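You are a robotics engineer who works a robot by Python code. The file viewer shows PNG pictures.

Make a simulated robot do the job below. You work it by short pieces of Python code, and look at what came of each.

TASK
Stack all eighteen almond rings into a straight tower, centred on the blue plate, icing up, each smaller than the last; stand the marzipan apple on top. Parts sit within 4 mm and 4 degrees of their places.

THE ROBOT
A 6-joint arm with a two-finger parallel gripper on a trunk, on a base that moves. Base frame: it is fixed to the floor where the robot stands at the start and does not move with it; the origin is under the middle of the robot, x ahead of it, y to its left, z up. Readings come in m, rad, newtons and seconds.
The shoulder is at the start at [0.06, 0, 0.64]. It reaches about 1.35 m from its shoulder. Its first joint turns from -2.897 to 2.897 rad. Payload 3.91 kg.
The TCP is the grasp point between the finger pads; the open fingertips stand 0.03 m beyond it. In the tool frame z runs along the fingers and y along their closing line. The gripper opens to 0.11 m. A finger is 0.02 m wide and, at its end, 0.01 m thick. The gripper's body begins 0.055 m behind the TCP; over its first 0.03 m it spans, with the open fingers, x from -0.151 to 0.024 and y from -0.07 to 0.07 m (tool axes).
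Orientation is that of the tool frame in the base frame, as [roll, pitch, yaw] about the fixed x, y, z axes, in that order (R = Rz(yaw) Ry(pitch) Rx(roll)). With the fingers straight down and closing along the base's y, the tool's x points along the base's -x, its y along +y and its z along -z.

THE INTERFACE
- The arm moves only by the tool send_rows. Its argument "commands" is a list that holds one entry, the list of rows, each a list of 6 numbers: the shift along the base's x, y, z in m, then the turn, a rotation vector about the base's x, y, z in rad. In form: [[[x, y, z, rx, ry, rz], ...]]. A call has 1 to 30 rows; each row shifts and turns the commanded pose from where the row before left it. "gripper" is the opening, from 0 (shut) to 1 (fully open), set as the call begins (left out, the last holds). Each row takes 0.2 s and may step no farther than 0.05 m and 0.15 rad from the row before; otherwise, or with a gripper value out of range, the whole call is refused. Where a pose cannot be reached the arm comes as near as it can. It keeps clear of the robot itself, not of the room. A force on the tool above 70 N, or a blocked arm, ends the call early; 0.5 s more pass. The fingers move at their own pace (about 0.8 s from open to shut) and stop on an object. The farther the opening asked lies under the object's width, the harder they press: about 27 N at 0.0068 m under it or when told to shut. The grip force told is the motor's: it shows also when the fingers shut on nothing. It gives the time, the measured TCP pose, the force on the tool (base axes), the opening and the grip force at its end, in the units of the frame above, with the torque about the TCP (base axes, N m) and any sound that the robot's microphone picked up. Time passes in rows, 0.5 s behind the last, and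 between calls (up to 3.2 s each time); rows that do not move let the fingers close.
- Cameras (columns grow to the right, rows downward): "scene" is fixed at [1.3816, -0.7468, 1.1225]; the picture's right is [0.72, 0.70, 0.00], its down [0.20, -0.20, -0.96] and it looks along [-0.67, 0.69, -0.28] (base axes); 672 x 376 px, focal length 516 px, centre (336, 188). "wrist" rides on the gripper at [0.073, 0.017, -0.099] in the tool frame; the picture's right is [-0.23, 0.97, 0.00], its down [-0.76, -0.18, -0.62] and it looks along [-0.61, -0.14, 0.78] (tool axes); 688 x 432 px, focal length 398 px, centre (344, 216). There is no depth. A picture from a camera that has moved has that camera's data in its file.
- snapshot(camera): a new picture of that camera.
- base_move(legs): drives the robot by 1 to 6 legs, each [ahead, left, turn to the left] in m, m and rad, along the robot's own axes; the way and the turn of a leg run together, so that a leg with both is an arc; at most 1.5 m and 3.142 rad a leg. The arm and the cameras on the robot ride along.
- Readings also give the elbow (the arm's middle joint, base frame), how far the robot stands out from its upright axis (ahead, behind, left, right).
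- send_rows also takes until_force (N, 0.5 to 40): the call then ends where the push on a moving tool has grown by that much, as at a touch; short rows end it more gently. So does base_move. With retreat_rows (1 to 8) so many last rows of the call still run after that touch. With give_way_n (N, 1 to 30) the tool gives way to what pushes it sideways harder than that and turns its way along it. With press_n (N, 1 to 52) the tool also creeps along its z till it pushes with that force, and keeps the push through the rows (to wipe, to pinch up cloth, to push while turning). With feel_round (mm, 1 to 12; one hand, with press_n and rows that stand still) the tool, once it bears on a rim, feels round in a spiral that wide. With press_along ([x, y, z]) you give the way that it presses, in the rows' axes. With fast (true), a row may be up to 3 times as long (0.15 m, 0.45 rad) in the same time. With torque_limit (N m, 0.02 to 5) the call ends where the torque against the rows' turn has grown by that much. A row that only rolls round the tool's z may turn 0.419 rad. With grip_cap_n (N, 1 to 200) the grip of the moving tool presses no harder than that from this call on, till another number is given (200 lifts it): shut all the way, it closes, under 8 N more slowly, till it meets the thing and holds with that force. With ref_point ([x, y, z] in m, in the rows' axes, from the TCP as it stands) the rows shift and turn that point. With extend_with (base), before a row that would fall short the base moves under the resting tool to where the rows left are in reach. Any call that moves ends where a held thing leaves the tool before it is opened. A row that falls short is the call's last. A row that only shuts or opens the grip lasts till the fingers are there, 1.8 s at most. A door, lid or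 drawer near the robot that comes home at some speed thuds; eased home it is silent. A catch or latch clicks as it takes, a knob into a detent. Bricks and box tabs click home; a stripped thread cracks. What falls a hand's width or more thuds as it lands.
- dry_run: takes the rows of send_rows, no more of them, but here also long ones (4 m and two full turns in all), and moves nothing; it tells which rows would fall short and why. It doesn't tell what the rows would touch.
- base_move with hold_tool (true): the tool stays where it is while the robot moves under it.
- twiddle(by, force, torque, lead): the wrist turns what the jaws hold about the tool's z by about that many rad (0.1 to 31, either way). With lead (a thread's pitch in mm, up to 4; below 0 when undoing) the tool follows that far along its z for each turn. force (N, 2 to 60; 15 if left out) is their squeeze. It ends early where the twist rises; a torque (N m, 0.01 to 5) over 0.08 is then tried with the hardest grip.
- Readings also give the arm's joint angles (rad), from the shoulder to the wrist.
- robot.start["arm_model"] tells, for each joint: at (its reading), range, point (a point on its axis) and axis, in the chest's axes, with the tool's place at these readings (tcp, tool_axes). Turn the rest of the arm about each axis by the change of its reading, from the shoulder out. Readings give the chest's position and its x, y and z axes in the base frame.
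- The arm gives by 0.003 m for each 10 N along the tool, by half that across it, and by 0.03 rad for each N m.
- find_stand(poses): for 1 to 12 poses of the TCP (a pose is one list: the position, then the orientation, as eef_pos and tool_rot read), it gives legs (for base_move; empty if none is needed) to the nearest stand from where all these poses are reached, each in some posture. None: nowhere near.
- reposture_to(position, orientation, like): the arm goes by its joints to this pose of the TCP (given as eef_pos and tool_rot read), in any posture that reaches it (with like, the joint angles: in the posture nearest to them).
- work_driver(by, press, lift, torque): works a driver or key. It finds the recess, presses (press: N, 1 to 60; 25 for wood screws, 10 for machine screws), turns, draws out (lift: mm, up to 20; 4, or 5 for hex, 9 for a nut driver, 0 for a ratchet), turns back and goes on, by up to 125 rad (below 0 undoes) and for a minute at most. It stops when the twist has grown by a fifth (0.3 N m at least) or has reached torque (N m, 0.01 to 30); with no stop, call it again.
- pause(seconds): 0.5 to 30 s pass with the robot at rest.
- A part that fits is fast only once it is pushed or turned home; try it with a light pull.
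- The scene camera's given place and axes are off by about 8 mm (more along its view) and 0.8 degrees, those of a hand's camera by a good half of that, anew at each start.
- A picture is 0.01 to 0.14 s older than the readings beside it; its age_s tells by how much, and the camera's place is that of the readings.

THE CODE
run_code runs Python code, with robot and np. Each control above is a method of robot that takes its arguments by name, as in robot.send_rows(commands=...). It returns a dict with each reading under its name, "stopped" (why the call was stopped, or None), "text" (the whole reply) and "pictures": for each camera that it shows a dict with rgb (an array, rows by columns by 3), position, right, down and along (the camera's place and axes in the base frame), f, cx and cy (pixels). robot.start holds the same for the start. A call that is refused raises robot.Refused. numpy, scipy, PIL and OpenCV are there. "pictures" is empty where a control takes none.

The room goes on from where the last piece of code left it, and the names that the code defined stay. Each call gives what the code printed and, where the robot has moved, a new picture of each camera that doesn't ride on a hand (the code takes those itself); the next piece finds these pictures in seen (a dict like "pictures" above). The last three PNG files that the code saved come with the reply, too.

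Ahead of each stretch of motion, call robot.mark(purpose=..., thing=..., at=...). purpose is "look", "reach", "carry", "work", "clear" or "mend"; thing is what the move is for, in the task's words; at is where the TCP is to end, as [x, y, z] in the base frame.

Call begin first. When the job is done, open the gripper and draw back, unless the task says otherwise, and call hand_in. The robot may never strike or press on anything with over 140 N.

Request:
begin()

```text
The code runs in /workdir/runs/start0.
time: 0.0
eef_pos: [0.5301, 0.2671, 1.0151]
tool_rot: [-3.141, 0.001, 3.141]
force: [-0.1, -0.6, -0.7]
wrist_torque: [-0.01, 0.01, -0.02]
gripper_width: 0.11
finger_force: 0.0
joint angles: [-0.518, -0.096, 0.0, 1.775, 0.0, 1.461, 0.518]
elbow: [0.0502, -0.0056, 1.2338]
robot x, y, heading: [0.0027, 0.002, 0.001]
stands out: [0.684, 0.305, 0.337, 0.305]
chest position: [0.0619, 0.0012, 0.6397]
chest axes: [[1.0, 0.0, -0.0024], [0.0, 1.0, -0.0008], [0.0024, 0.0008, 1.0]]
at 0 s; pictures: scene
```

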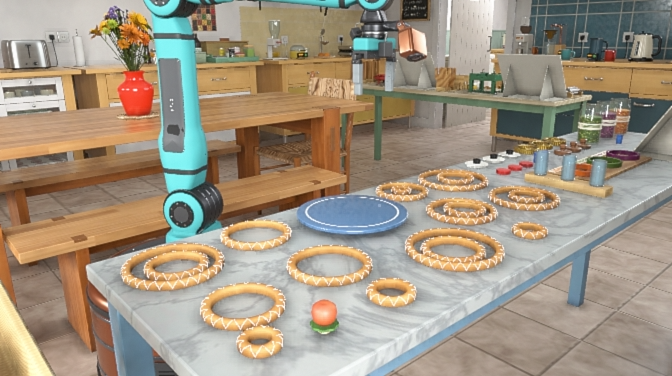

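```python
import numpy as np
from PIL import Image
print(robot.start.keys())
print({k:v for k,v in robot.start.items() if k not in ('pictures','text')})
s=robot.snapshot(camera='scene'); w=robot.snapshot(camera='wrist')
print(s.keys()); 
ps=s['pictures']['scene']; pw=w['pictures']['wrist']
for p in (ps,pw): print({k:v for k,v in p.items() if k!='rgb'})
Image.fromarray(ps['rgb']).resize((2016,1128),Image.LANCZOS).save('s0.png')
Image.fromarray(pw['rgb']).resize((1376,864),Image.LANCZOS).save('w0.png')
print([a for a in dir(robot) if not a.startswith('_')])
```

```text
dict_keys(['stopped', 'text', 'time', 'eef_pos', 'tool_rot', 'force', 'wrist_torque', 'gripper_width', 'finger_force', 'joint angles', 'elbow', 'robot x, y, heading', 'stands out', 'chest position', 'chest axes', 'pictures', 'arm_model'])
{'stopped': None, 'time': 0.0, 'eef_pos': [0.5301, 0.2671, 1.0151], 'tool_rot': [-3.141, 0.001, 3.141], 'force': [-0.1, -0.6, -0.7], 'wrist_torque': [-0.01, 0.01, -0.02], 'gripper_width': 0.11, 'finger_force': 0.0, 'joint angles': [-0.518, -0.096, 0.0, 1.775, 0.0, 1.461, 0.518], 'elbow': [0.0502, -0.0056, 1.2338], 'robot x, y, heading': [0.0027, 0.002, 0.001], 'stands out': [0.684, 0.305, 0.337, 0.305], 'chest position': [0.0619, 0.0012, 0.6397], 'chest axes': [[1.0, 0.0, -0.0024], [0.0, 1.0, -0.0008], [0.0024, 0.0008, 1.0]], 'arm_model': {'at': [-0.51801, -0.09582, 0.0, 1.77483, -0.0007, 1.46119, 0.51801], 'range': [[-2.86234, 2.86234], [-1.46608, 2.05949], [0.0, 0.0], [0.03491, 2.56563], [-2.86234, 2.86234], [-2.00713, 2.00713], [-3.00197, 3.00197]], 'point': [[-0.0012, -0.0004, -0.1493], [-0.0015, -0.0005, 0.0007], [-0.0167, -0.0091, 0.1776], [-0.0122, -0.0063, 0.5951], [0.1433, 0.0823, 0.6226], [0.4648, 0.2655, 0.5833], [0.4651, 0.2656, 0.5133]], 'axis': [[0.0024, 0.0008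, -1.0], [-0.4951, 0.8688, -0.0005], [0.0, 0.0, 0.0], [-0.4951, 0.8688, -0.0005], [0.864, 0.4923, -0.1056], [-0.4952, 0.8688, -0.0011], [0.0039, 0.001, -1.0]], 'slides': [False, False, False, False, False, False, False], 'tcp': [0.4656, 0.2657, 0.3783], 'tool_axes': [[-1.0, 0.0, -0.0039], [0.0, 1.0, 0.001], [0.0039, 0.001, -1.0]]}}
dict_keys(['stopped', 'text', 'taken', 'pictures'])
{'position': array([ 1.3816, -0.7468,  1.1225]), 'right': array([0.7186, 0.6954, 0.    ]), 'down': array([ 0.1958, -0.2023, -0.9595]), 'along': array([-0.6673,  0.6895, -0.2816]), 'f': 516.5, 'cx': 336.0, 'cy': 188.0, 'age_s': 0.114}
{'position': array([0.4574, 0.2848, 1.1131]), 'right': array([ 2.275e-01,  9.737e-01, -9.000e-04]), 'down': array([ 0.7618, -0.1774,  0.623 ]), 'along': array([ 0.6065, -0.1425, -0.7822]), 'f': 397.9, 'cx': 344.0, 'cy': 216.0, 'age_s': 0.107}
['Refused', 'start']
at 0 s; pictures: w0.png
```

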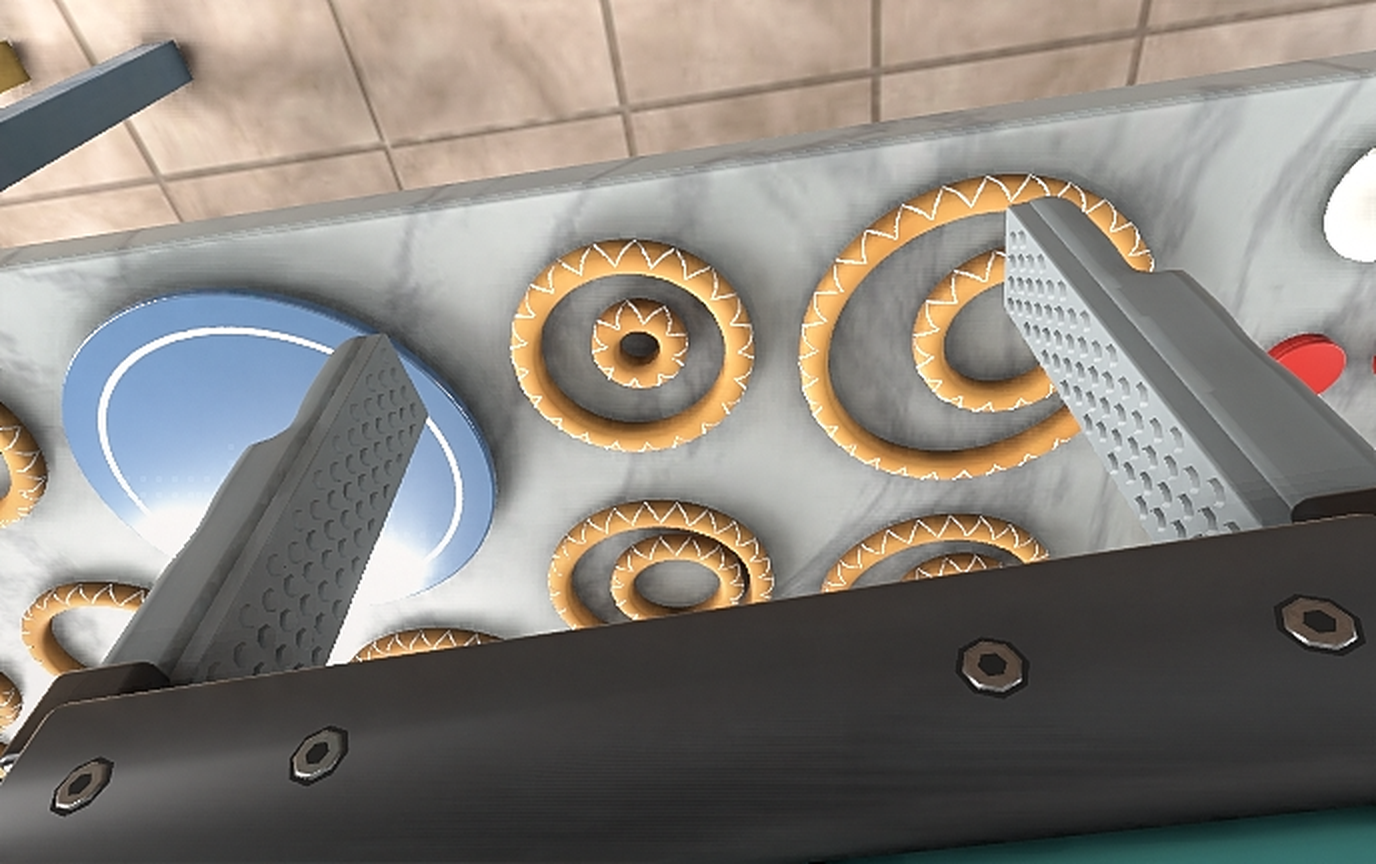

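View /workdir/runs/start0/s0.png

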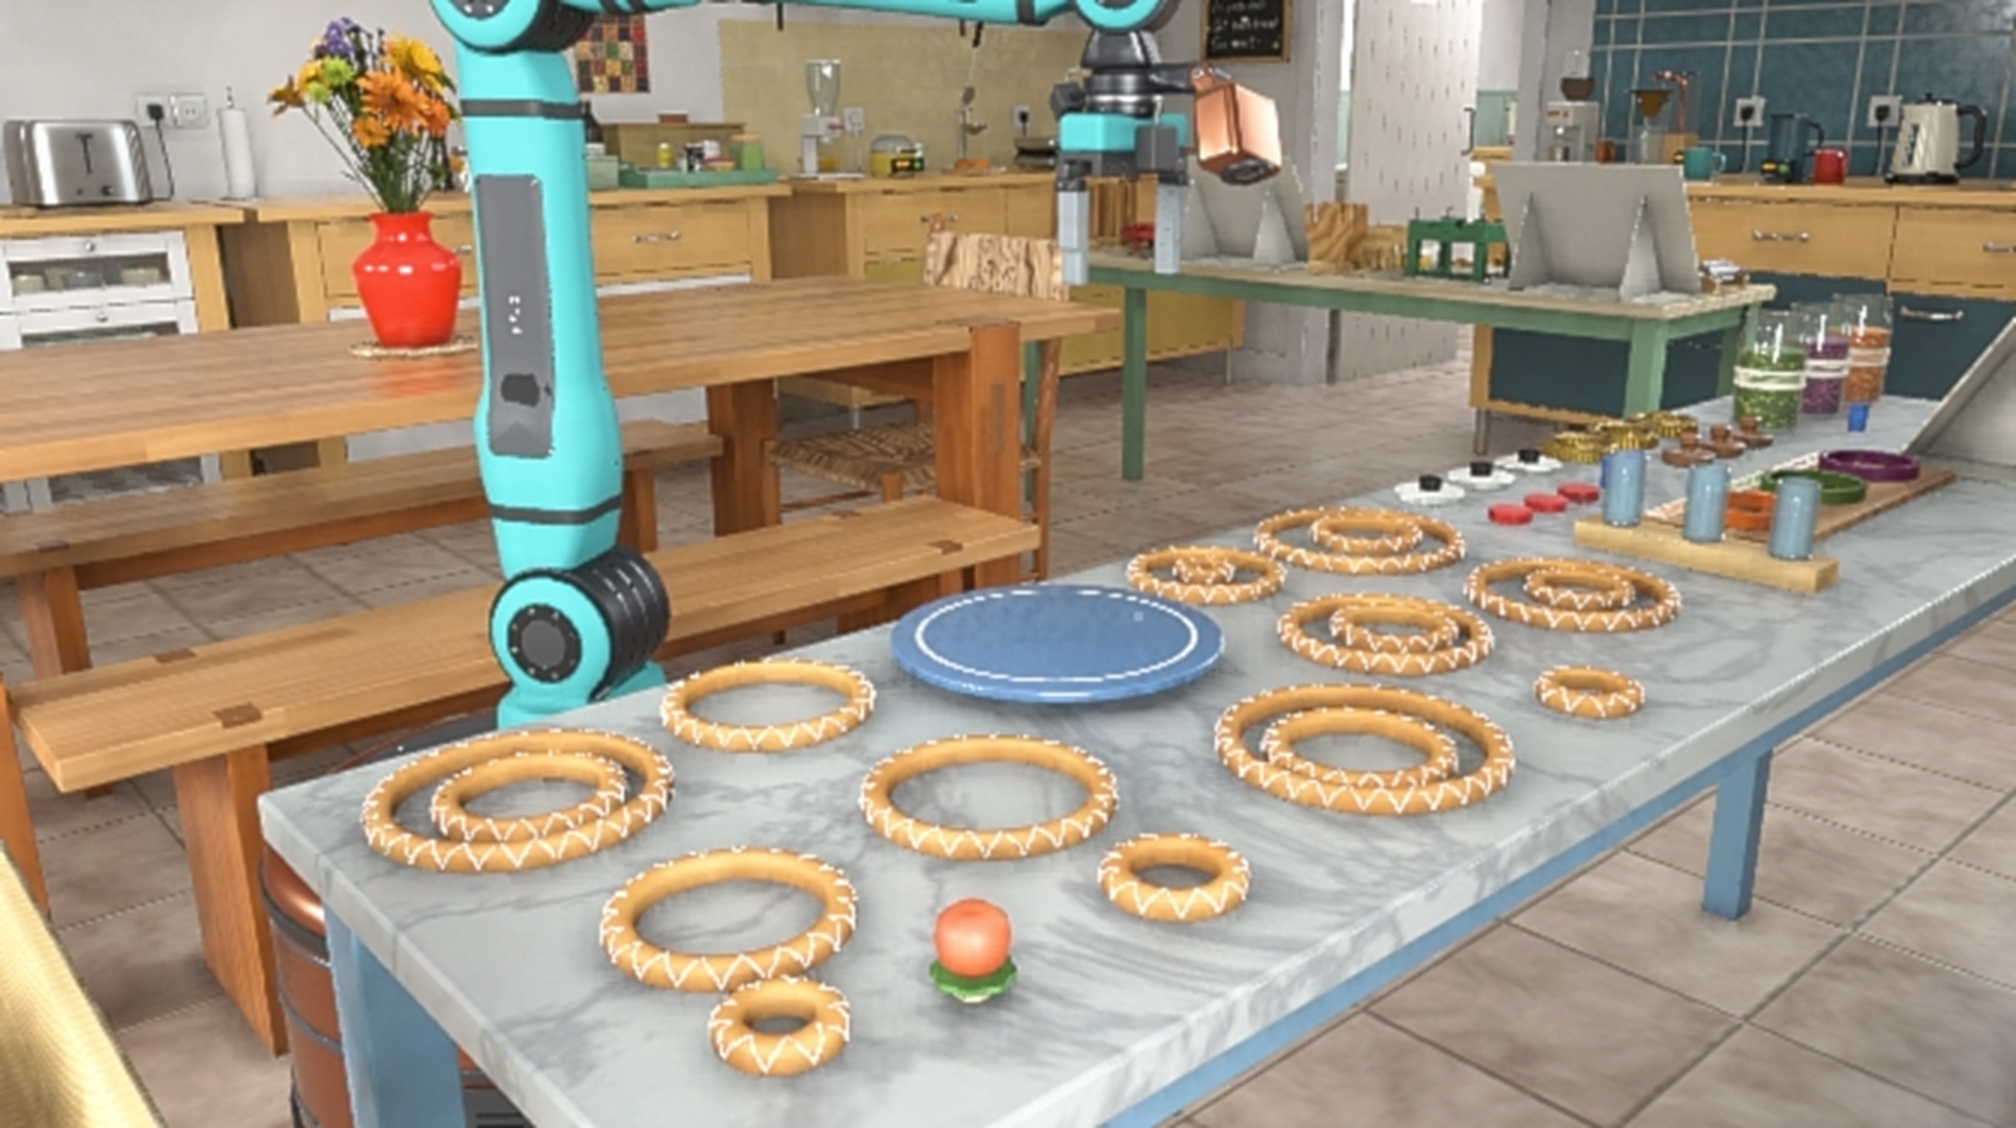

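```python
import cv2, pickle
from scipy.spatial.transform import Rotation as Rot
def ray(p,u,v):
    d=p['along']+p['right']*(u-p['cx'])/p['f']+p['down']*(v-p['cy'])/p['f']
    return d/np.linalg.norm(d)
def tri(obs):
    A=np.zeros((3,3));b=np.zeros(3)
    for p,u,v in obs:
        d=ray(p,u,v);M=np.eye(3)-np.outer(d,d);A+=M;b+=M@p['position']
    X=np.linalg.solve(A,b)
    return X,[np.linalg.norm(np.cross(X-p['position'],ray(p,u,v))) for p,u,v in obs]
print(tri([(pw,320,172),(ps,401,190.5)]))
print(tri([(pw,339,292),(ps,465,208.5)]))
print(tri([(pw,653,182),(ps,503,170.5)]))
def crop(p,box,k,name):
    im=Image.fromarray(p['rgb']).crop(box); im.resize((im.width*k,im.height*k),Image.BICUBIC).save(name)
crop(ps,(110,205,430,370),6,'c1.png')
crop(ps,(285,160,575,280),7,'c2.png')
crop(pw,(240,75,600,315),5,'c3.png')
print(robot.start['text'])
```

```text
(array([0.66645906, 0.21253613, 0.76723164]), [np.float64(0.0026873077128297175), np.float64(0.0026873077128296255)])
(array([0.85188575, 0.18887179, 0.76911861]), [np.float64(0.004760341253532158), np.float64(0.004760341253532167)])
(array([0.75795137, 0.54802578, 0.76871369]), [np.float64(0.004211496860444513), np.float64(0.004211496860444633)])
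time: 0.0
eef_pos: [0.5301, 0.2671, 1.0151]
tool_rot: [-3.141, 0.001, 3.141]
force: [-0.1, -0.6, -0.7]
wrist_torque: [-0.01, 0.01, -0.02]
gripper_width: 0.11
finger_force: 0.0
joint angles: [-0.518, -0.096, 0.0, 1.775, 0.0, 1.461, 0.518]
elbow: [0.0502, -0.0056, 1.2338]
robot x, y, heading: [0.0027, 0.002, 0.001]
stands out: [0.684, 0.305, 0.337, 0.305]
chest position: [0.0619, 0.0012, 0.6397]
chest axes: [[1.0, 0.0, -0.0024], [0.0, 1.0, -0.0008], [0.0024, 0.0008, 1.0]]
at 0 s; pictures: c1.png, c3.png
```

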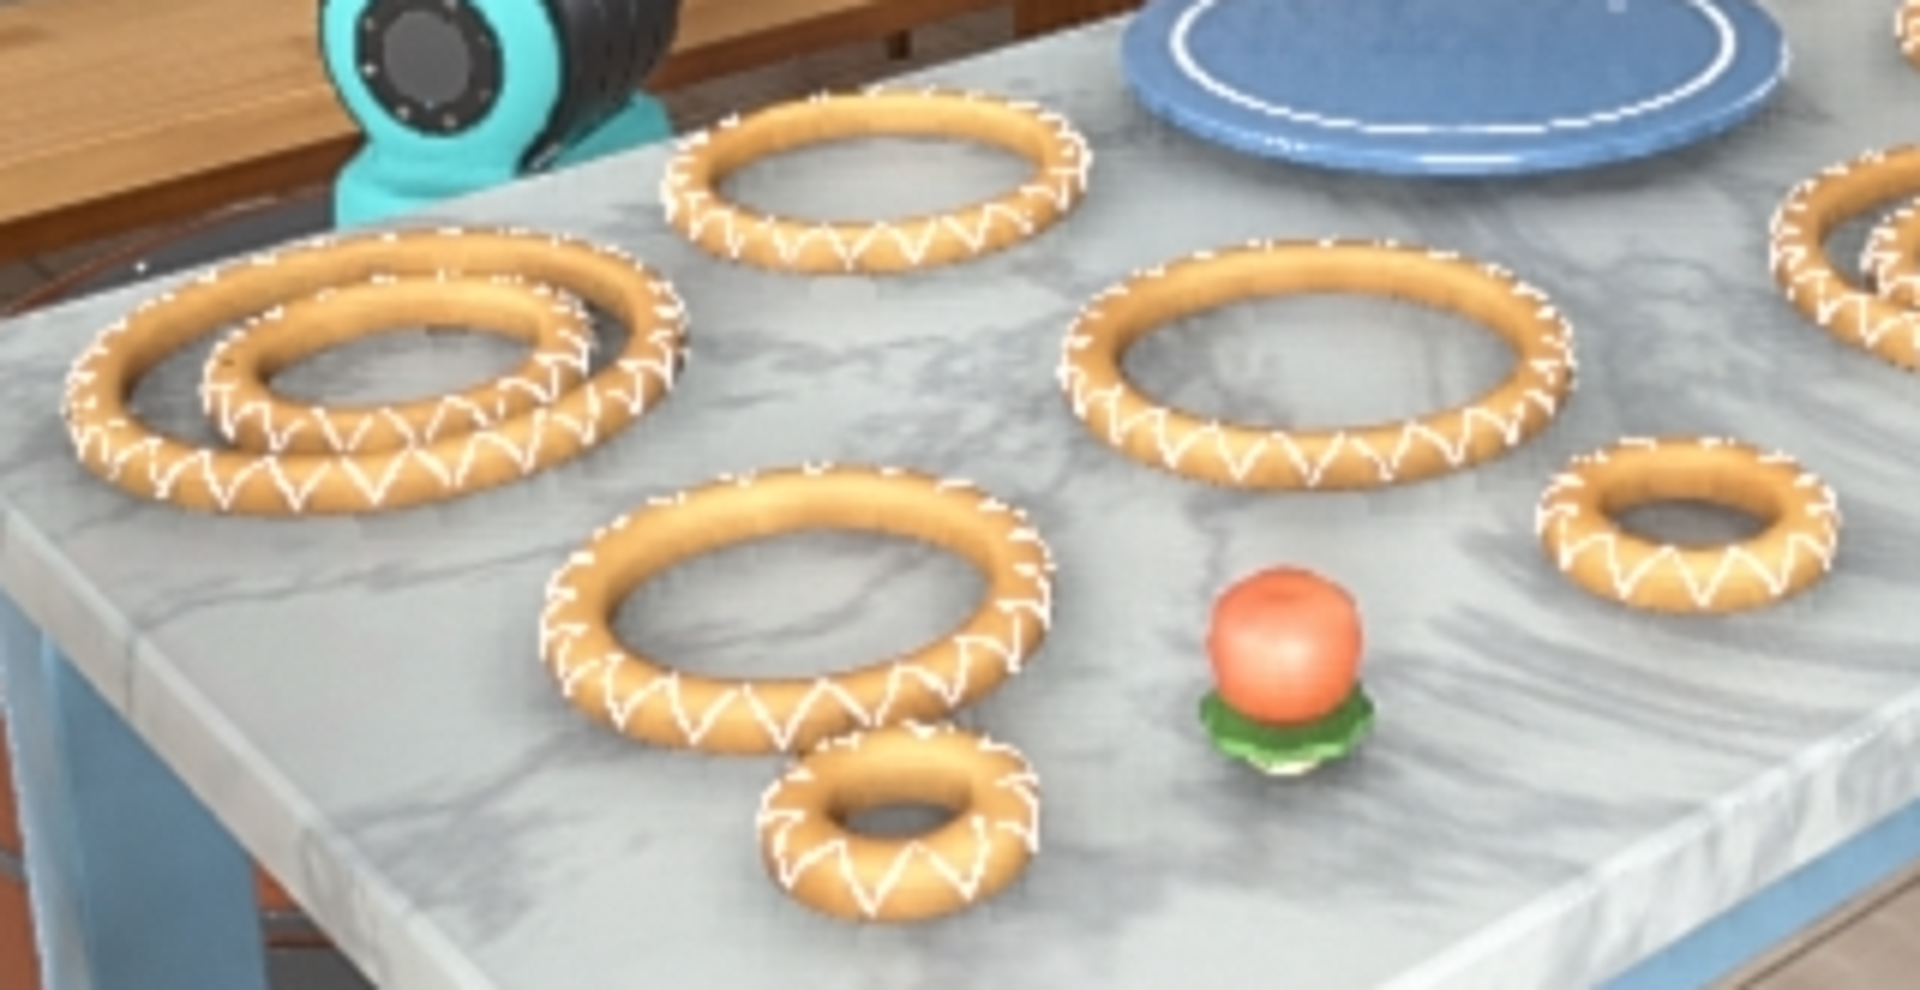

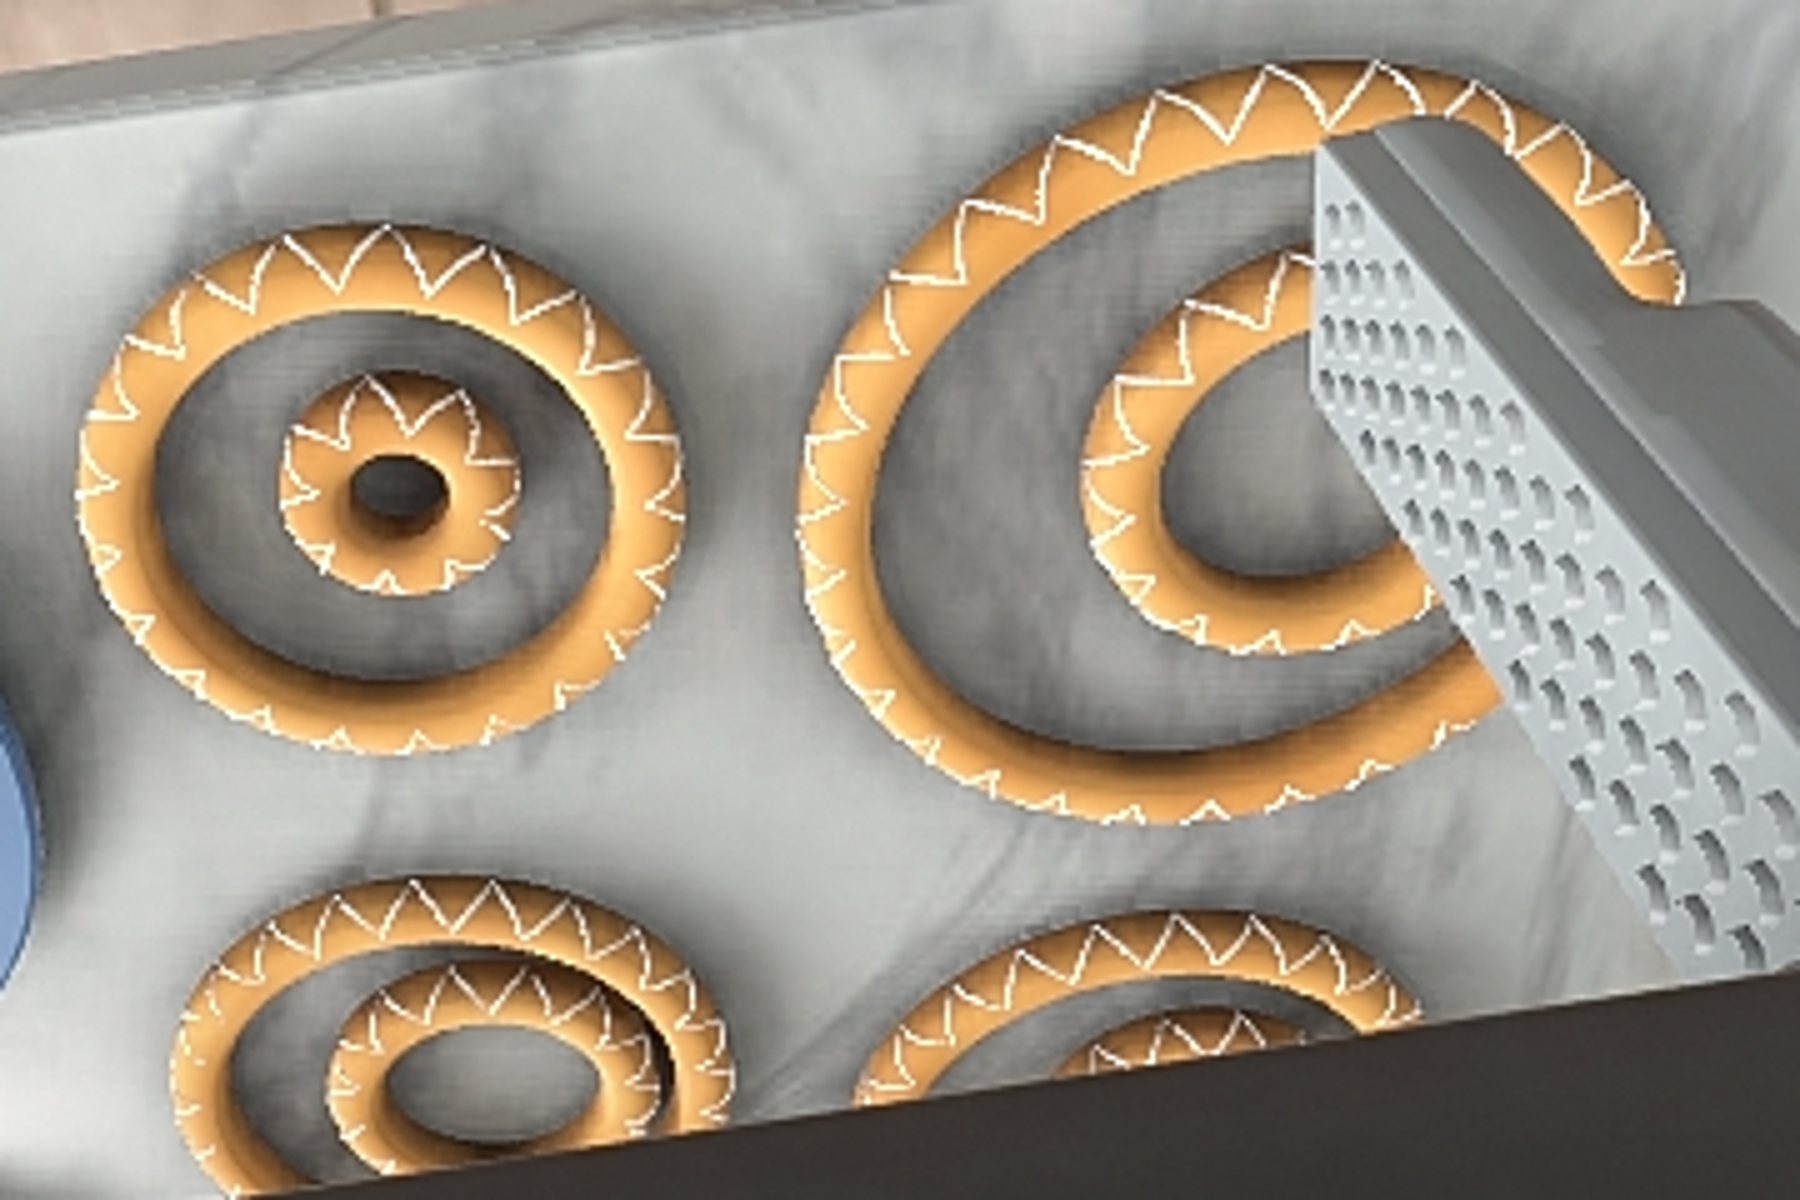

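```python
src=r'''
import numpy as np, cv2
from PIL import Image, ImageDraw
from scipy.spatial.transform import Rotation as Rot
from scipy.optimize import least_squares
from scipy.ndimage import map_coordinates, gaussian_filter, gaussian_filter1d
def camRt(p):
    R=np.array([p['right'],p['down'],p['along']],float).T
    U,_,Vt=np.linalg.svd(R); return U@Vt, np.array(p['position'],float)
class Cam:
    def __init__(s,p,d=None):
        R,t=camRt(p)
        s.f=p['f'];s.cx=p['cx'];s.cy=p['cy']
        if d is not None:
            t=t+R@d[:3]; R=R@Rot.from_rotvec(d[3:6]).as_matrix()
            if len(d)>6: s.f=s.f*(1+d[6])
        s.R=R;s.t=t
    def proj(s,X):
        c=(np.asarray(X)-s.t)@s.R
        return np.stack([s.cx-0.5+s.f*c[...,0]/c[...,2],s.cy-0.5+s.f*c[...,1]/c[...,2]],-1)
    def ray(s,u,v):
        u=np.asarray(u,float);v=np.asarray(v,float)
        d=np.stack([(u-s.cx+0.5)/s.f,(v-s.cy+0.5)/s.f,np.ones_like(u)],-1)@s.R.T
        return d/np.linalg.norm(d,axis=-1,keepdims=True)
    def onz(s,u,v,z):
        d=s.ray(u,v); return s.t+d*((z-s.t[2])/d[...,2])[...,None]
def contour(cam,C,R,a,b,th,side,Q=None):
    er=np.stack([np.cos(th),np.sin(th),0*th],-1); ez=np.array([0,0,1.])
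    if Q is not None: er=er@Q.T; ez=Q[:,2]
    Ct=C+R*er; v=Ct-cam.t
    A=b*(v*er).sum(-1); B=a*(v@ez); m=np.hypot(A,B)
    base=np.arctan2(B,A); dl=np.arccos(np.clip(-a*b/m,-1,1))
    ph=base+side*dl
    P=Ct+(a*np.cos(ph))[:,None]*er+(b*np.sin(ph))[:,None]*ez
    n=(b*np.cos(ph))[:,None]*er+(a*np.sin(ph))[:,None]*ez
    n/=np.linalg.norm(n,axis=-1,keepdims=True)
    return P,n,ph
def torus_f(X,C,R,a,b,Q=None):
    d=X-C
    if Q is not None: d=d@Q
    return np.hypot((np.hypot(d[...,0],d[...,1])-R)/a,d[...,2]/b)
def ray_hits(cam,uv,tori,skip=None):
    """for pixel rays: does the ray pass through any torus"""
    d=cam.ray(uv[...,0],uv[...,1]); hit=np.zeros(uv.shape[:-1],bool)
    for i,T in enumerate(tori):
        if i==skip: continue
        C,R,a,b=T[:4]; Q=T[4] if len(T)>4 else None
        t0=d@(C-cam.t); dist=np.linalg.norm(cam.t+d*t0[...,None]-C,axis=-1)
        m=(dist<R+a+0.002)&(t0>0)
        if not m.any(): continue
        ts=t0[m][:,None]+np.linspace(-1,1,int((R+a)*2/0.001))[None]*(R+a)
        X=cam.t+d[m][:,None,:]*ts[...,None]
        hit[m]|=(torus_f(X,C,R,a,b,Q).min(1)<1)
    return hit
def orange(rgb):
    im=rgb.astype(float)
    return im[...,0]-im[...,2]
def edges(cam,rgb,tori,i,w=4,mask=None,n=None,feat=None):
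    T=tori[i];C,R,a,b=T[:4];Q=T[4] if len(T)>4 else None
    F=orange(rgb) if feat is None else feat; H,W=F.shape
    px=cam.f/np.linalg.norm(C-cam.t)
    if n is None: n=int(np.clip(2*np.pi*R*px/1.5,60,400))
    th=np.linspace(0,2*np.pi,n,endpoint=False); out=[]
    s=np.arange(-w-2,w+2.01,0.25)
    for side in (1,-1):
        P,nr,ph=contour(cam,C,R,a,b,th,side,Q)
        infront=((P-cam.t)@cam.R[:,2])>0.03
        uv=cam.proj(P); nn=cam.proj(P+nr*1e-4)-uv
        tg=np.roll(uv,-1,0)-np.roll(uv,1,0)
        # image normal of the tangent plane
        nc=nr@cam.R; nn=nc[:,:2]/np.linalg.norm(nc[:,:2],axis=1,keepdims=True)
        ok=infront&(uv[:,0]>w+3)&(uv[:,0]<W-w-4)&(uv[:,1]>w+3)&(uv[:,1]<H-w-4)
        if not ok.any(): continue
        ok[ok]&=~ray_hits(cam,(uv+nn*1.0)[ok],tori)
        ok[ok]&=~ray_hits(cam,(uv+nn*3.0)[ok],tori)
        ok[ok]&=~ray_hits(cam,(uv-nn*1.0)[ok],tori,skip=i) if len(tori)>1 and False else True
        for k in np.where(ok)[0]:
            q=uv[k]+s[:,None]*nn[k]
            if mask is not None and mask[np.round(q[:,1]).astype(int),np.round(q[:,0]).astype(int)].any(): continue
            pr=map_coordinates(F,[q[:,1],q[:,0]],order=1)
            g=-gaussian_filter1d(pr,2.5,order=1)*4
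            g[:8]=0;g[-8:]=0
            j=int(np.argmax(g))
            if g[j]<10 or j<=8 or j>=len(s)-9: continue
            inn=pr[max(j-8,0)];o=pr[min(j+8,len(s)-1)]
            if inn<45 or o>inn*0.55: continue
            den=g[j-1]-2*g[j]+g[j+1]; off=0.5*(g[j-1]-g[j+1])/den if den<0 else 0
            sj=s[j]+off*0.25
            out.append((th[k],side,*(uv[k]+sj*nn[k]),*nn[k],g[j]))
    return np.array(out).reshape(-1,7)
def resid(cam,T,E):
    C,R,a,b=T[:4];Q=T[4] if len(T)>4 else None
    P,_,_=contour(cam,C,R,a,b,E[:,0],E[:,1],Q)
    return ((E[:,2:4]-cam.proj(P))*E[:,4:6]).sum(1)
def overlay(cam,rgb,tori,name,box=None,k=3,Es=None,labels=None):
    im=Image.fromarray(rgb)
    if box is None: box=(0,0,im.width,im.height)
    im=im.crop(box); im=im.resize((im.width*k,im.height*k),Image.BICUBIC); d=ImageDraw.Draw(im)
    tf=lambda uv:(uv+0.5-np.array(box[:2]))*k
    th=np.linspace(0,2*np.pi,120)
    for i,T in enumerate(tori):
        C,R,a,b=T[:4];Q=T[4] if len(T)>4 else None
        if (C-cam.t)@cam.R[:,2]<0.03: continue
        for side in (1,-1):
            P,_,_=contour(cam,C,R,a,b,th,side,Q)
            for x,y in tf(cam.proj(P)): d.ellipse([x-1,y-1,x+1,y+1],fill=(0,0,255))
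        if labels is not None:
            x,y=tf(cam.proj(C+np.array([R,0,b]))); d.text((x,y),str(labels[i]),fill=(255,0,0),font_size=22)
    if Es is not None:
        for E in Es:
            for x,y in tf(E[:,2:4]): d.point([x,y],fill=(255,0,0)); d.point([x+1,y],fill=(255,0,0))
    im.save(name)
'''
open('vis.py','w').write(src); exec(src)
cs=Cam(ps); cw=Cam(pw)
# left / right extremes in the 3x scene picture
clicks={'A_o':((362,822),(675,778)),'A_i':((432,810),(627,785)),'B':((660,712),(876,697)),'C':((860,797),(1119,795)),
'D':((600,930),(858,905)),'E':((709,1028),(851,1018)),'F':((1098,877),(1251,878)),
'G_o':((1214,735),(1516,760)),'G_i':((1262,742),(1456,758)),'H':((1535,688),(1645,694)),
'I_o':((1277,628),(1494,640)),'I_i':((1331,622),(1458,630)),'J_o':((1465,585),(1681,603)),'J_i':((1524,580),(1634,590)),
'K_o':((1254,533),(1465,547)),'K_i':((1311,528),(1422,535)),'L_o':((1127,572),(1286,578)),'L_i':((1172,569),(1235,572))}
names=list(clicks); zc=0.762; tori=[]
for n in names:
    a_,b_=[cs.onz(np.array(u/3-0.5),np.array(v/3-0.5),zc) for u,v in clicks[n]]
    tori.append([(a_+b_)/2,np.linalg.norm(a_-b_)/2-0.009,0.009,0.009])
for it in range(4):
    Es=[edges(cs,ps['rgb'],tori,i,w=3) for i in range(18)]
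    for i in range(18):
        T=tori[i]
        f=lambda x:resid(cs,[np.array([x[0],x[1],zc]),x[2],T[2],T[3]],Es[i])
        r=least_squares(f,[T[0][0],T[0][1],T[1]],loss='soft_l1',f_scale=0.4,x_scale=1e-3)
        tori[i]=[np.array([r.x[0],r.x[1],zc]),r.x[2],T[2],T[3]]
for i in np.argsort([-t[1] for t in tori]): print(names[i],tori[i][0].round(4),round(tori[i][1],4),len(Es[i]))
overlay(cs,ps['rgb'],tori,'o1.png',(110,160,575,370),4,Es,names)
overlay(cw,pw['rgb'],tori,'o2.png',None,2,None,names)
```

```text
I_i [0.9761 0.3453 0.762 ] 0.2189 111
K_o [0.6947 0.403  0.762 ] 0.0788 119
G_o [0.9413 0.009  0.762 ] 0.0768 201
A_o [ 0.6485 -0.3739  0.762 ] 0.0713 208
J_o [0.897  0.3822 0.762 ] 0.0687 110
I_o [0.8431 0.1955 0.762 ] 0.0638 133
C [ 0.8306 -0.1927  0.762 ] 0.0627 310
B [ 0.6355 -0.1938  0.762 ] 0.0582 247
D [ 0.8387 -0.3717  0.762 ] 0.052 259
L_o [0.6636 0.2249 0.762 ] 0.0508 84
G_i [ 9.454e-01 -8.000e-04  7.620e-01] 0.0496 106
A_i [ 0.6547 -0.3695  0.762 ] 0.0456 100
K_i [0.6774 0.4392 0.762 ] 0.0375 25
J_i [0.8868 0.4157 0.762 ] 0.0315 10
F [ 0.9639 -0.1984  0.762 ] 0.0268 97
H [1.0013 0.1828 0.762 ] 0.0231 36
E [ 0.9277 -0.4122  0.762 ] 0.0188 42
L_i [0.6518 0.2318 0.762 ] 0.0108 2
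at 0 s; pictures: o1.png, o2.png
```

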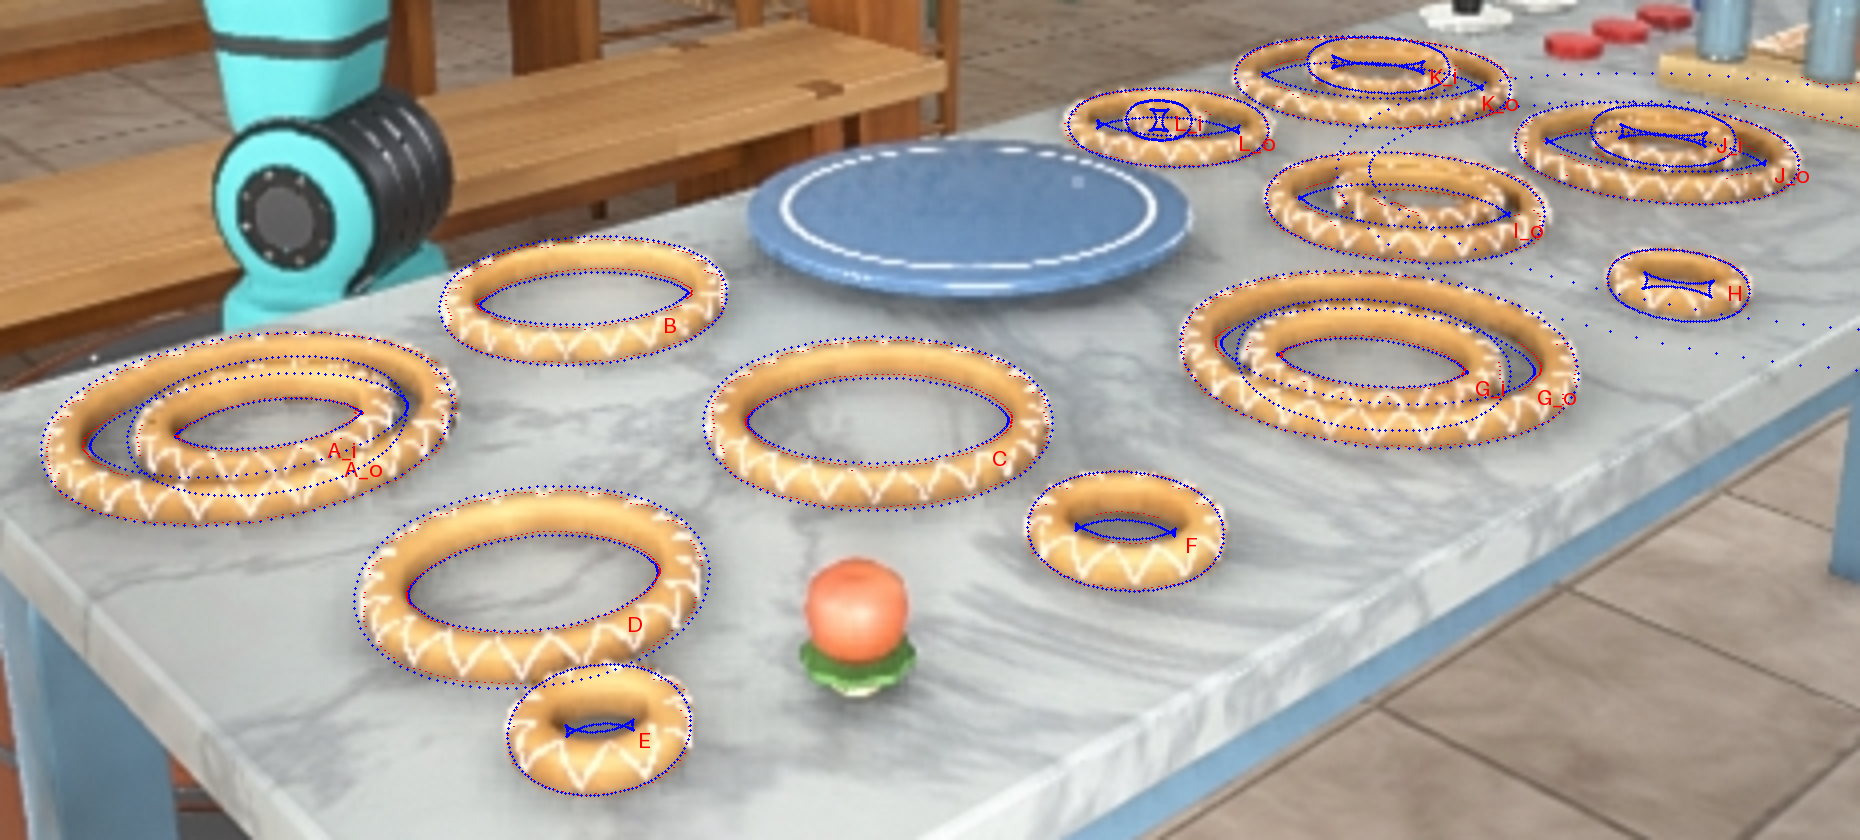

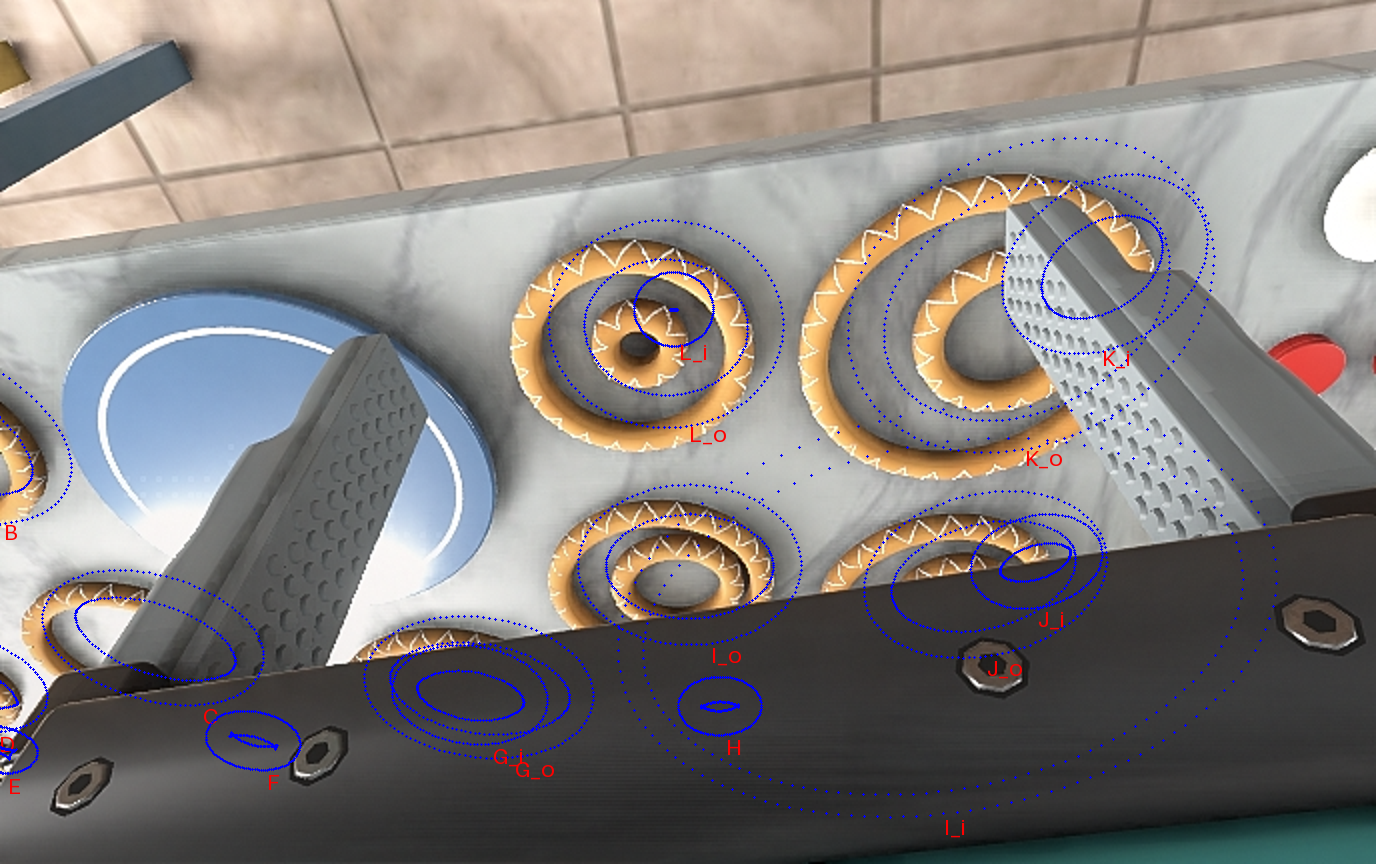

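```python
def polymask(polys,shape=(432,688),dil=3):
    m=np.zeros(shape,np.uint8)
    for P in polys: cv2.fillPoly(m,[np.round(np.array(P)).astype(np.int32)],1)
    return cv2.dilate(m,np.ones((2*dil+1,2*dil+1),np.uint8))>0
body=[(0,377),(26,340),(80,331),(165,332),(645,260),(650,250),(688,244),(688,432),(0,432)]
fl=[(50,335),(123,224),(143,217),(170,172),(193,166),(214,207),(163,335)]
fr=[(503,104),(525,98),(570,135),(592,135),(688,228),(688,260),(573,272),(502,148)]
mask_open=polymask([body,fl,fr])
wc={'L_o':((511,345),(755,345)),'L_i':((592,343),(689,345)),'K_o':((800,370),(1160,270)),'K_i':((913,345),(1085,315)),'I_o':((548,582),(775,582)),'I_i':((611,583),(745,583))}
tw=[];wn=list(wc)
for n in wn:
    a_,b_=[cw.onz(np.array(u/2-0.5),np.array(v/2-0.5),zc) for u,v in wc[n]]
    tw.append([(a_+b_)/2,np.linalg.norm(a_-b_)/2-0.008,0.008,0.008])
for it,w_ in enumerate([8,6,4,3,3]):
    Ew=[edges(cw,pw['rgb'],tw,i,w=w_,mask=mask_open) for i in range(len(tw))]
    def mk(x): return [[np.array([x[2+3*i],x[3+3*i],zc]),x[4+3*i],x[0],x[1]] for i in range(len(tw))]
    x0=np.r_[tw[0][2],tw[0][3],np.concatenate([[t[0][0],t[0][1],t[1]] for t in tw])]
    r=least_squares(lambda x:np.concatenate([resid(cw,T,E) for T,E in zip(mk(x),Ew)]+[(x-x0)/0.01]),x0,loss='soft_l1',f_scale=0.4,x_scale=1e-3)
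    tw=mk(r.x)
for n,T,E in zip(wn,tw,Ew): print(n,T[0].round(4),np.round(T[1:],4),len(E),np.median(abs(resid(cw,T,E))).round(2))
overlay(cw,pw['rgb'],tw,'o2.png',(240,75,600,315),5,Ew,wn)
```

```text
L_o [0.6723 0.2048 0.762 ] [0.0554 0.0074 0.0087] 420 0.29
L_i [0.6676 0.2098 0.762 ] [0.0174 0.0074 0.0087] 124 0.37
K_o [0.7074 0.3774 0.762 ] [0.0816 0.0074 0.0087] 415 0.29
K_i [0.7035 0.3953 0.762 ] [0.04   0.0074 0.0087] 157 0.28
I_o [0.8531 0.1734 0.762 ] [0.0668 0.0074 0.0087] 198 0.2
I_i [0.8542 0.1842 0.762 ] [0.0362 0.0074 0.0087] 119 0.25
at 0 s; pictures: o2.png
```

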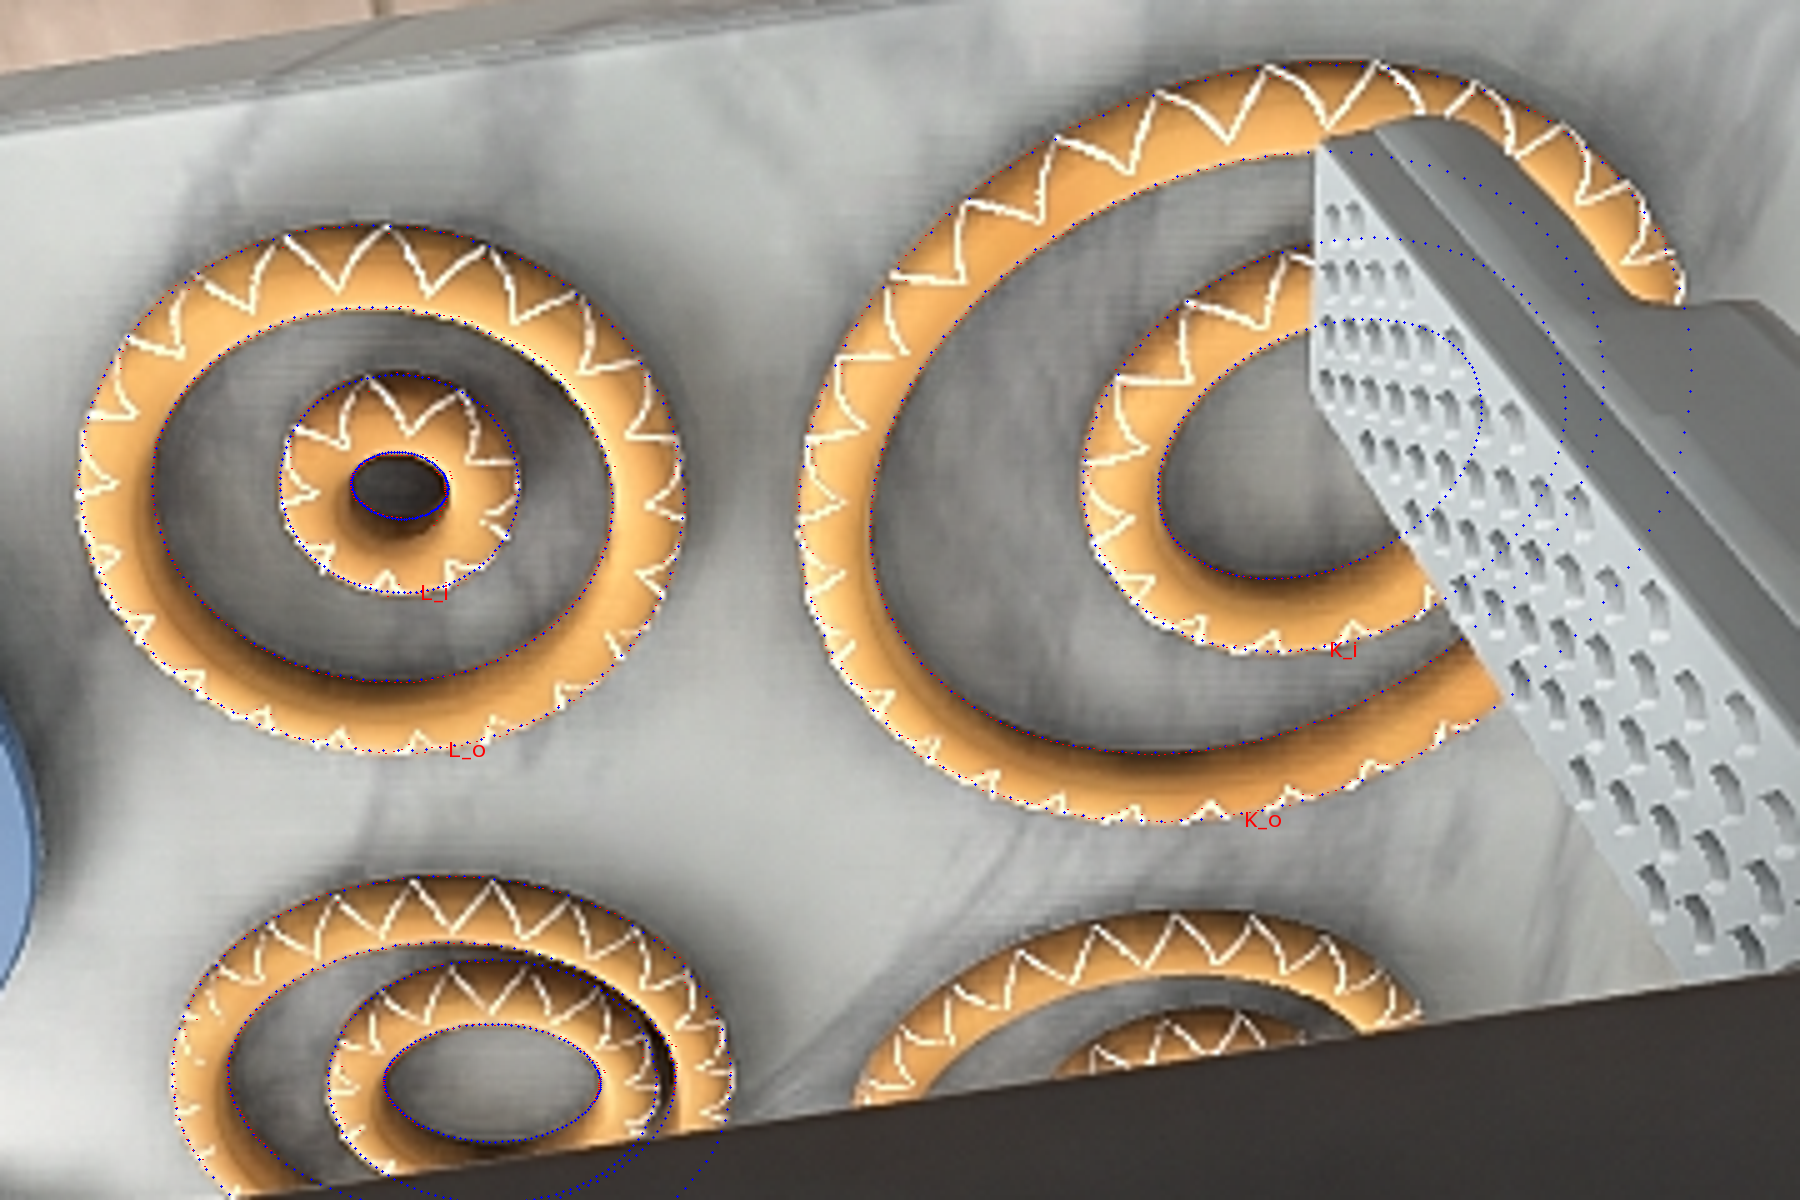

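```python
src2=r'''
SH={'q':2.0}
def contour(cam,C,R,a,b,th,side,Q=None):
    q=SH['q']
    er=np.stack([np.cos(th),np.sin(th),0*th],-1); ez=np.array([0,0,1.])
    if Q is not None: er=er@Q.T; ez=Q[:,2]
    Ct=C+R*er; v=Ct-cam.t
    A=(v*er).sum(-1); B=v@ez; m=np.hypot(A,B); base=np.arctan2(B,A)
    h=np.full(len(th),(a+b)/2)
    for _ in range(4):
        al=base+side*np.arccos(np.clip(-h/m,-1,1)); c=np.cos(al); s=np.sin(al)
        h=(abs(a*c)**q+abs(b*s)**q)**(1/q)
    pr=a*np.sign(c)*(abs(a*c)/h)**(q-1); pz=b*np.sign(s)*(abs(b*s)/h)**(q-1)
    return Ct+pr[:,None]*er+pz[:,None]*ez, c[:,None]*er+s[:,None]*ez, al
def torus_f(X,C,R,a,b,Q=None):
    q=SH['q'];p=q/(q-1)
    d=X-C
    if Q is not None: d=d@Q
    return (abs((np.hypot(d[...,0],d[...,1])-R)/a)**p+abs(d[...,2]/b)**p)
'''
exec(src2)
for it,w_ in enumerate([3,3]):
    Ew=[edges(cw,pw['rgb'],tw,i,w=w_,mask=mask_open) for i in range(len(tw))]
    def mk(x):
        SH['q']=x[2]*100
        return [[np.array([x[3+3*i],x[4+3*i],zc]),x[5+3*i],x[0],x[1]] for i in range(len(tw))]
    x0=np.r_[tw[0][2],tw[0][3],SH['q']/100,np.concatenate([[t[0][0],t[0][1],t[1]] for t in tw])]
    r=least_squares(lambda x:np.concatenate([resid(cw,T,E) for T,E in zip(mk(x),Ew)]+[(x-x0)/0.01]),x0,loss='soft_l1',f_scale=0.4,x_scale=1e-3)
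    tw=mk(r.x)
print(SH)
for n,T,E in zip(wn,tw,Ew): print(n,T[0].round(4),np.round(T[1:],4),len(E),np.median(abs(resid(cw,T,E))).round(2))
# residual against the normal's angle
al=np.concatenate([contour(cw,*T,E[:,0],E[:,1])[2] for T,E in zip(tw,Ew)]); rr=np.concatenate([resid(cw,T,E) for T,E in zip(tw,Ew)])
al=np.degrees((al+np.pi)%(2*np.pi)-np.pi)
for lo in range(-180,180,15):
    m=(al>=lo)&(al<lo+15)
    if m.sum()>5: print(lo,m.sum(),np.median(rr[m]).round(2))
def toolR(r): return Rot.from_euler('xyz',r['tool_rot']).as_matrix()
R0=toolR(robot.start);t0=np.array(robot.start['eef_pos'])
im=Image.fromarray(pw['rgb']).resize((688*3,432*3),Image.BICUBIC); d=ImageDraw.Draw(im)
for sy in(-1,1):
    for x in(-.01,.01):
        for y in(.055,.065):
            for z in (0.03,0.0):
                u,v=(cw.proj(t0+R0@np.array([x,sy*y,z]))+0.5)*3; d.ellipse([u-3,v-3,u+3,v+3],fill=(255,0,0) if z>0 else (0,0,255))
a_=im.crop((330,420,780,870)).resize((900,900),Image.BICUBIC); b_=im.crop((1420,230,1870,680)).resize((900,900),Image.BICUBIC)
o=Image.new('RGB',(1800,900));o.paste(a_,(0,0));o.paste(b_,(900,0));o.save('f.png')
print(R0.T@(cw.t-t0), R0.T@cw.R)
```

```text
{'q': np.float64(1.3666164400099217)}
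L_o [0.6723 0.2048 0.762 ] [0.0554 0.0071 0.0063] 423 0.27
L_i [0.6675 0.2097 0.762 ] [0.0173 0.0071 0.0063] 125 0.32
K_o [0.7073 0.3775 0.762 ] [0.0817 0.0071 0.0063] 419 0.23
K_i [0.7035 0.3954 0.762 ] [0.04   0.0071 0.0063] 160 0.23
I_o [0.853  0.1734 0.762 ] [0.0667 0.0071 0.0063] 195 0.16
I_i [0.8543 0.1842 0.762 ] [0.0361 0.0071 0.0063] 118 0.23
-180 87 -0.01
-165 103 -0.13
-150 172 -0.1
-45 62 0.19
-30 176 0.22
-15 110 -0.08
0 96 -0.08
15 91 -0.27
30 143 0.0
45 22 -0.35
120 25 0.1
135 69 0.19
150 186 0.09
165 94 0.03
[ 0.07261244  0.01759878 -0.09808311] [[-2.26954605e-01 -7.62549062e-01 -6.05813945e-01]
 [ 9.73905164e-01 -1.77329614e-01 -1.41643704e-01]
 [ 5.81520176e-04 -6.22152020e-01  7.82896242e-01]]
at 0 s; pictures: f.png
```

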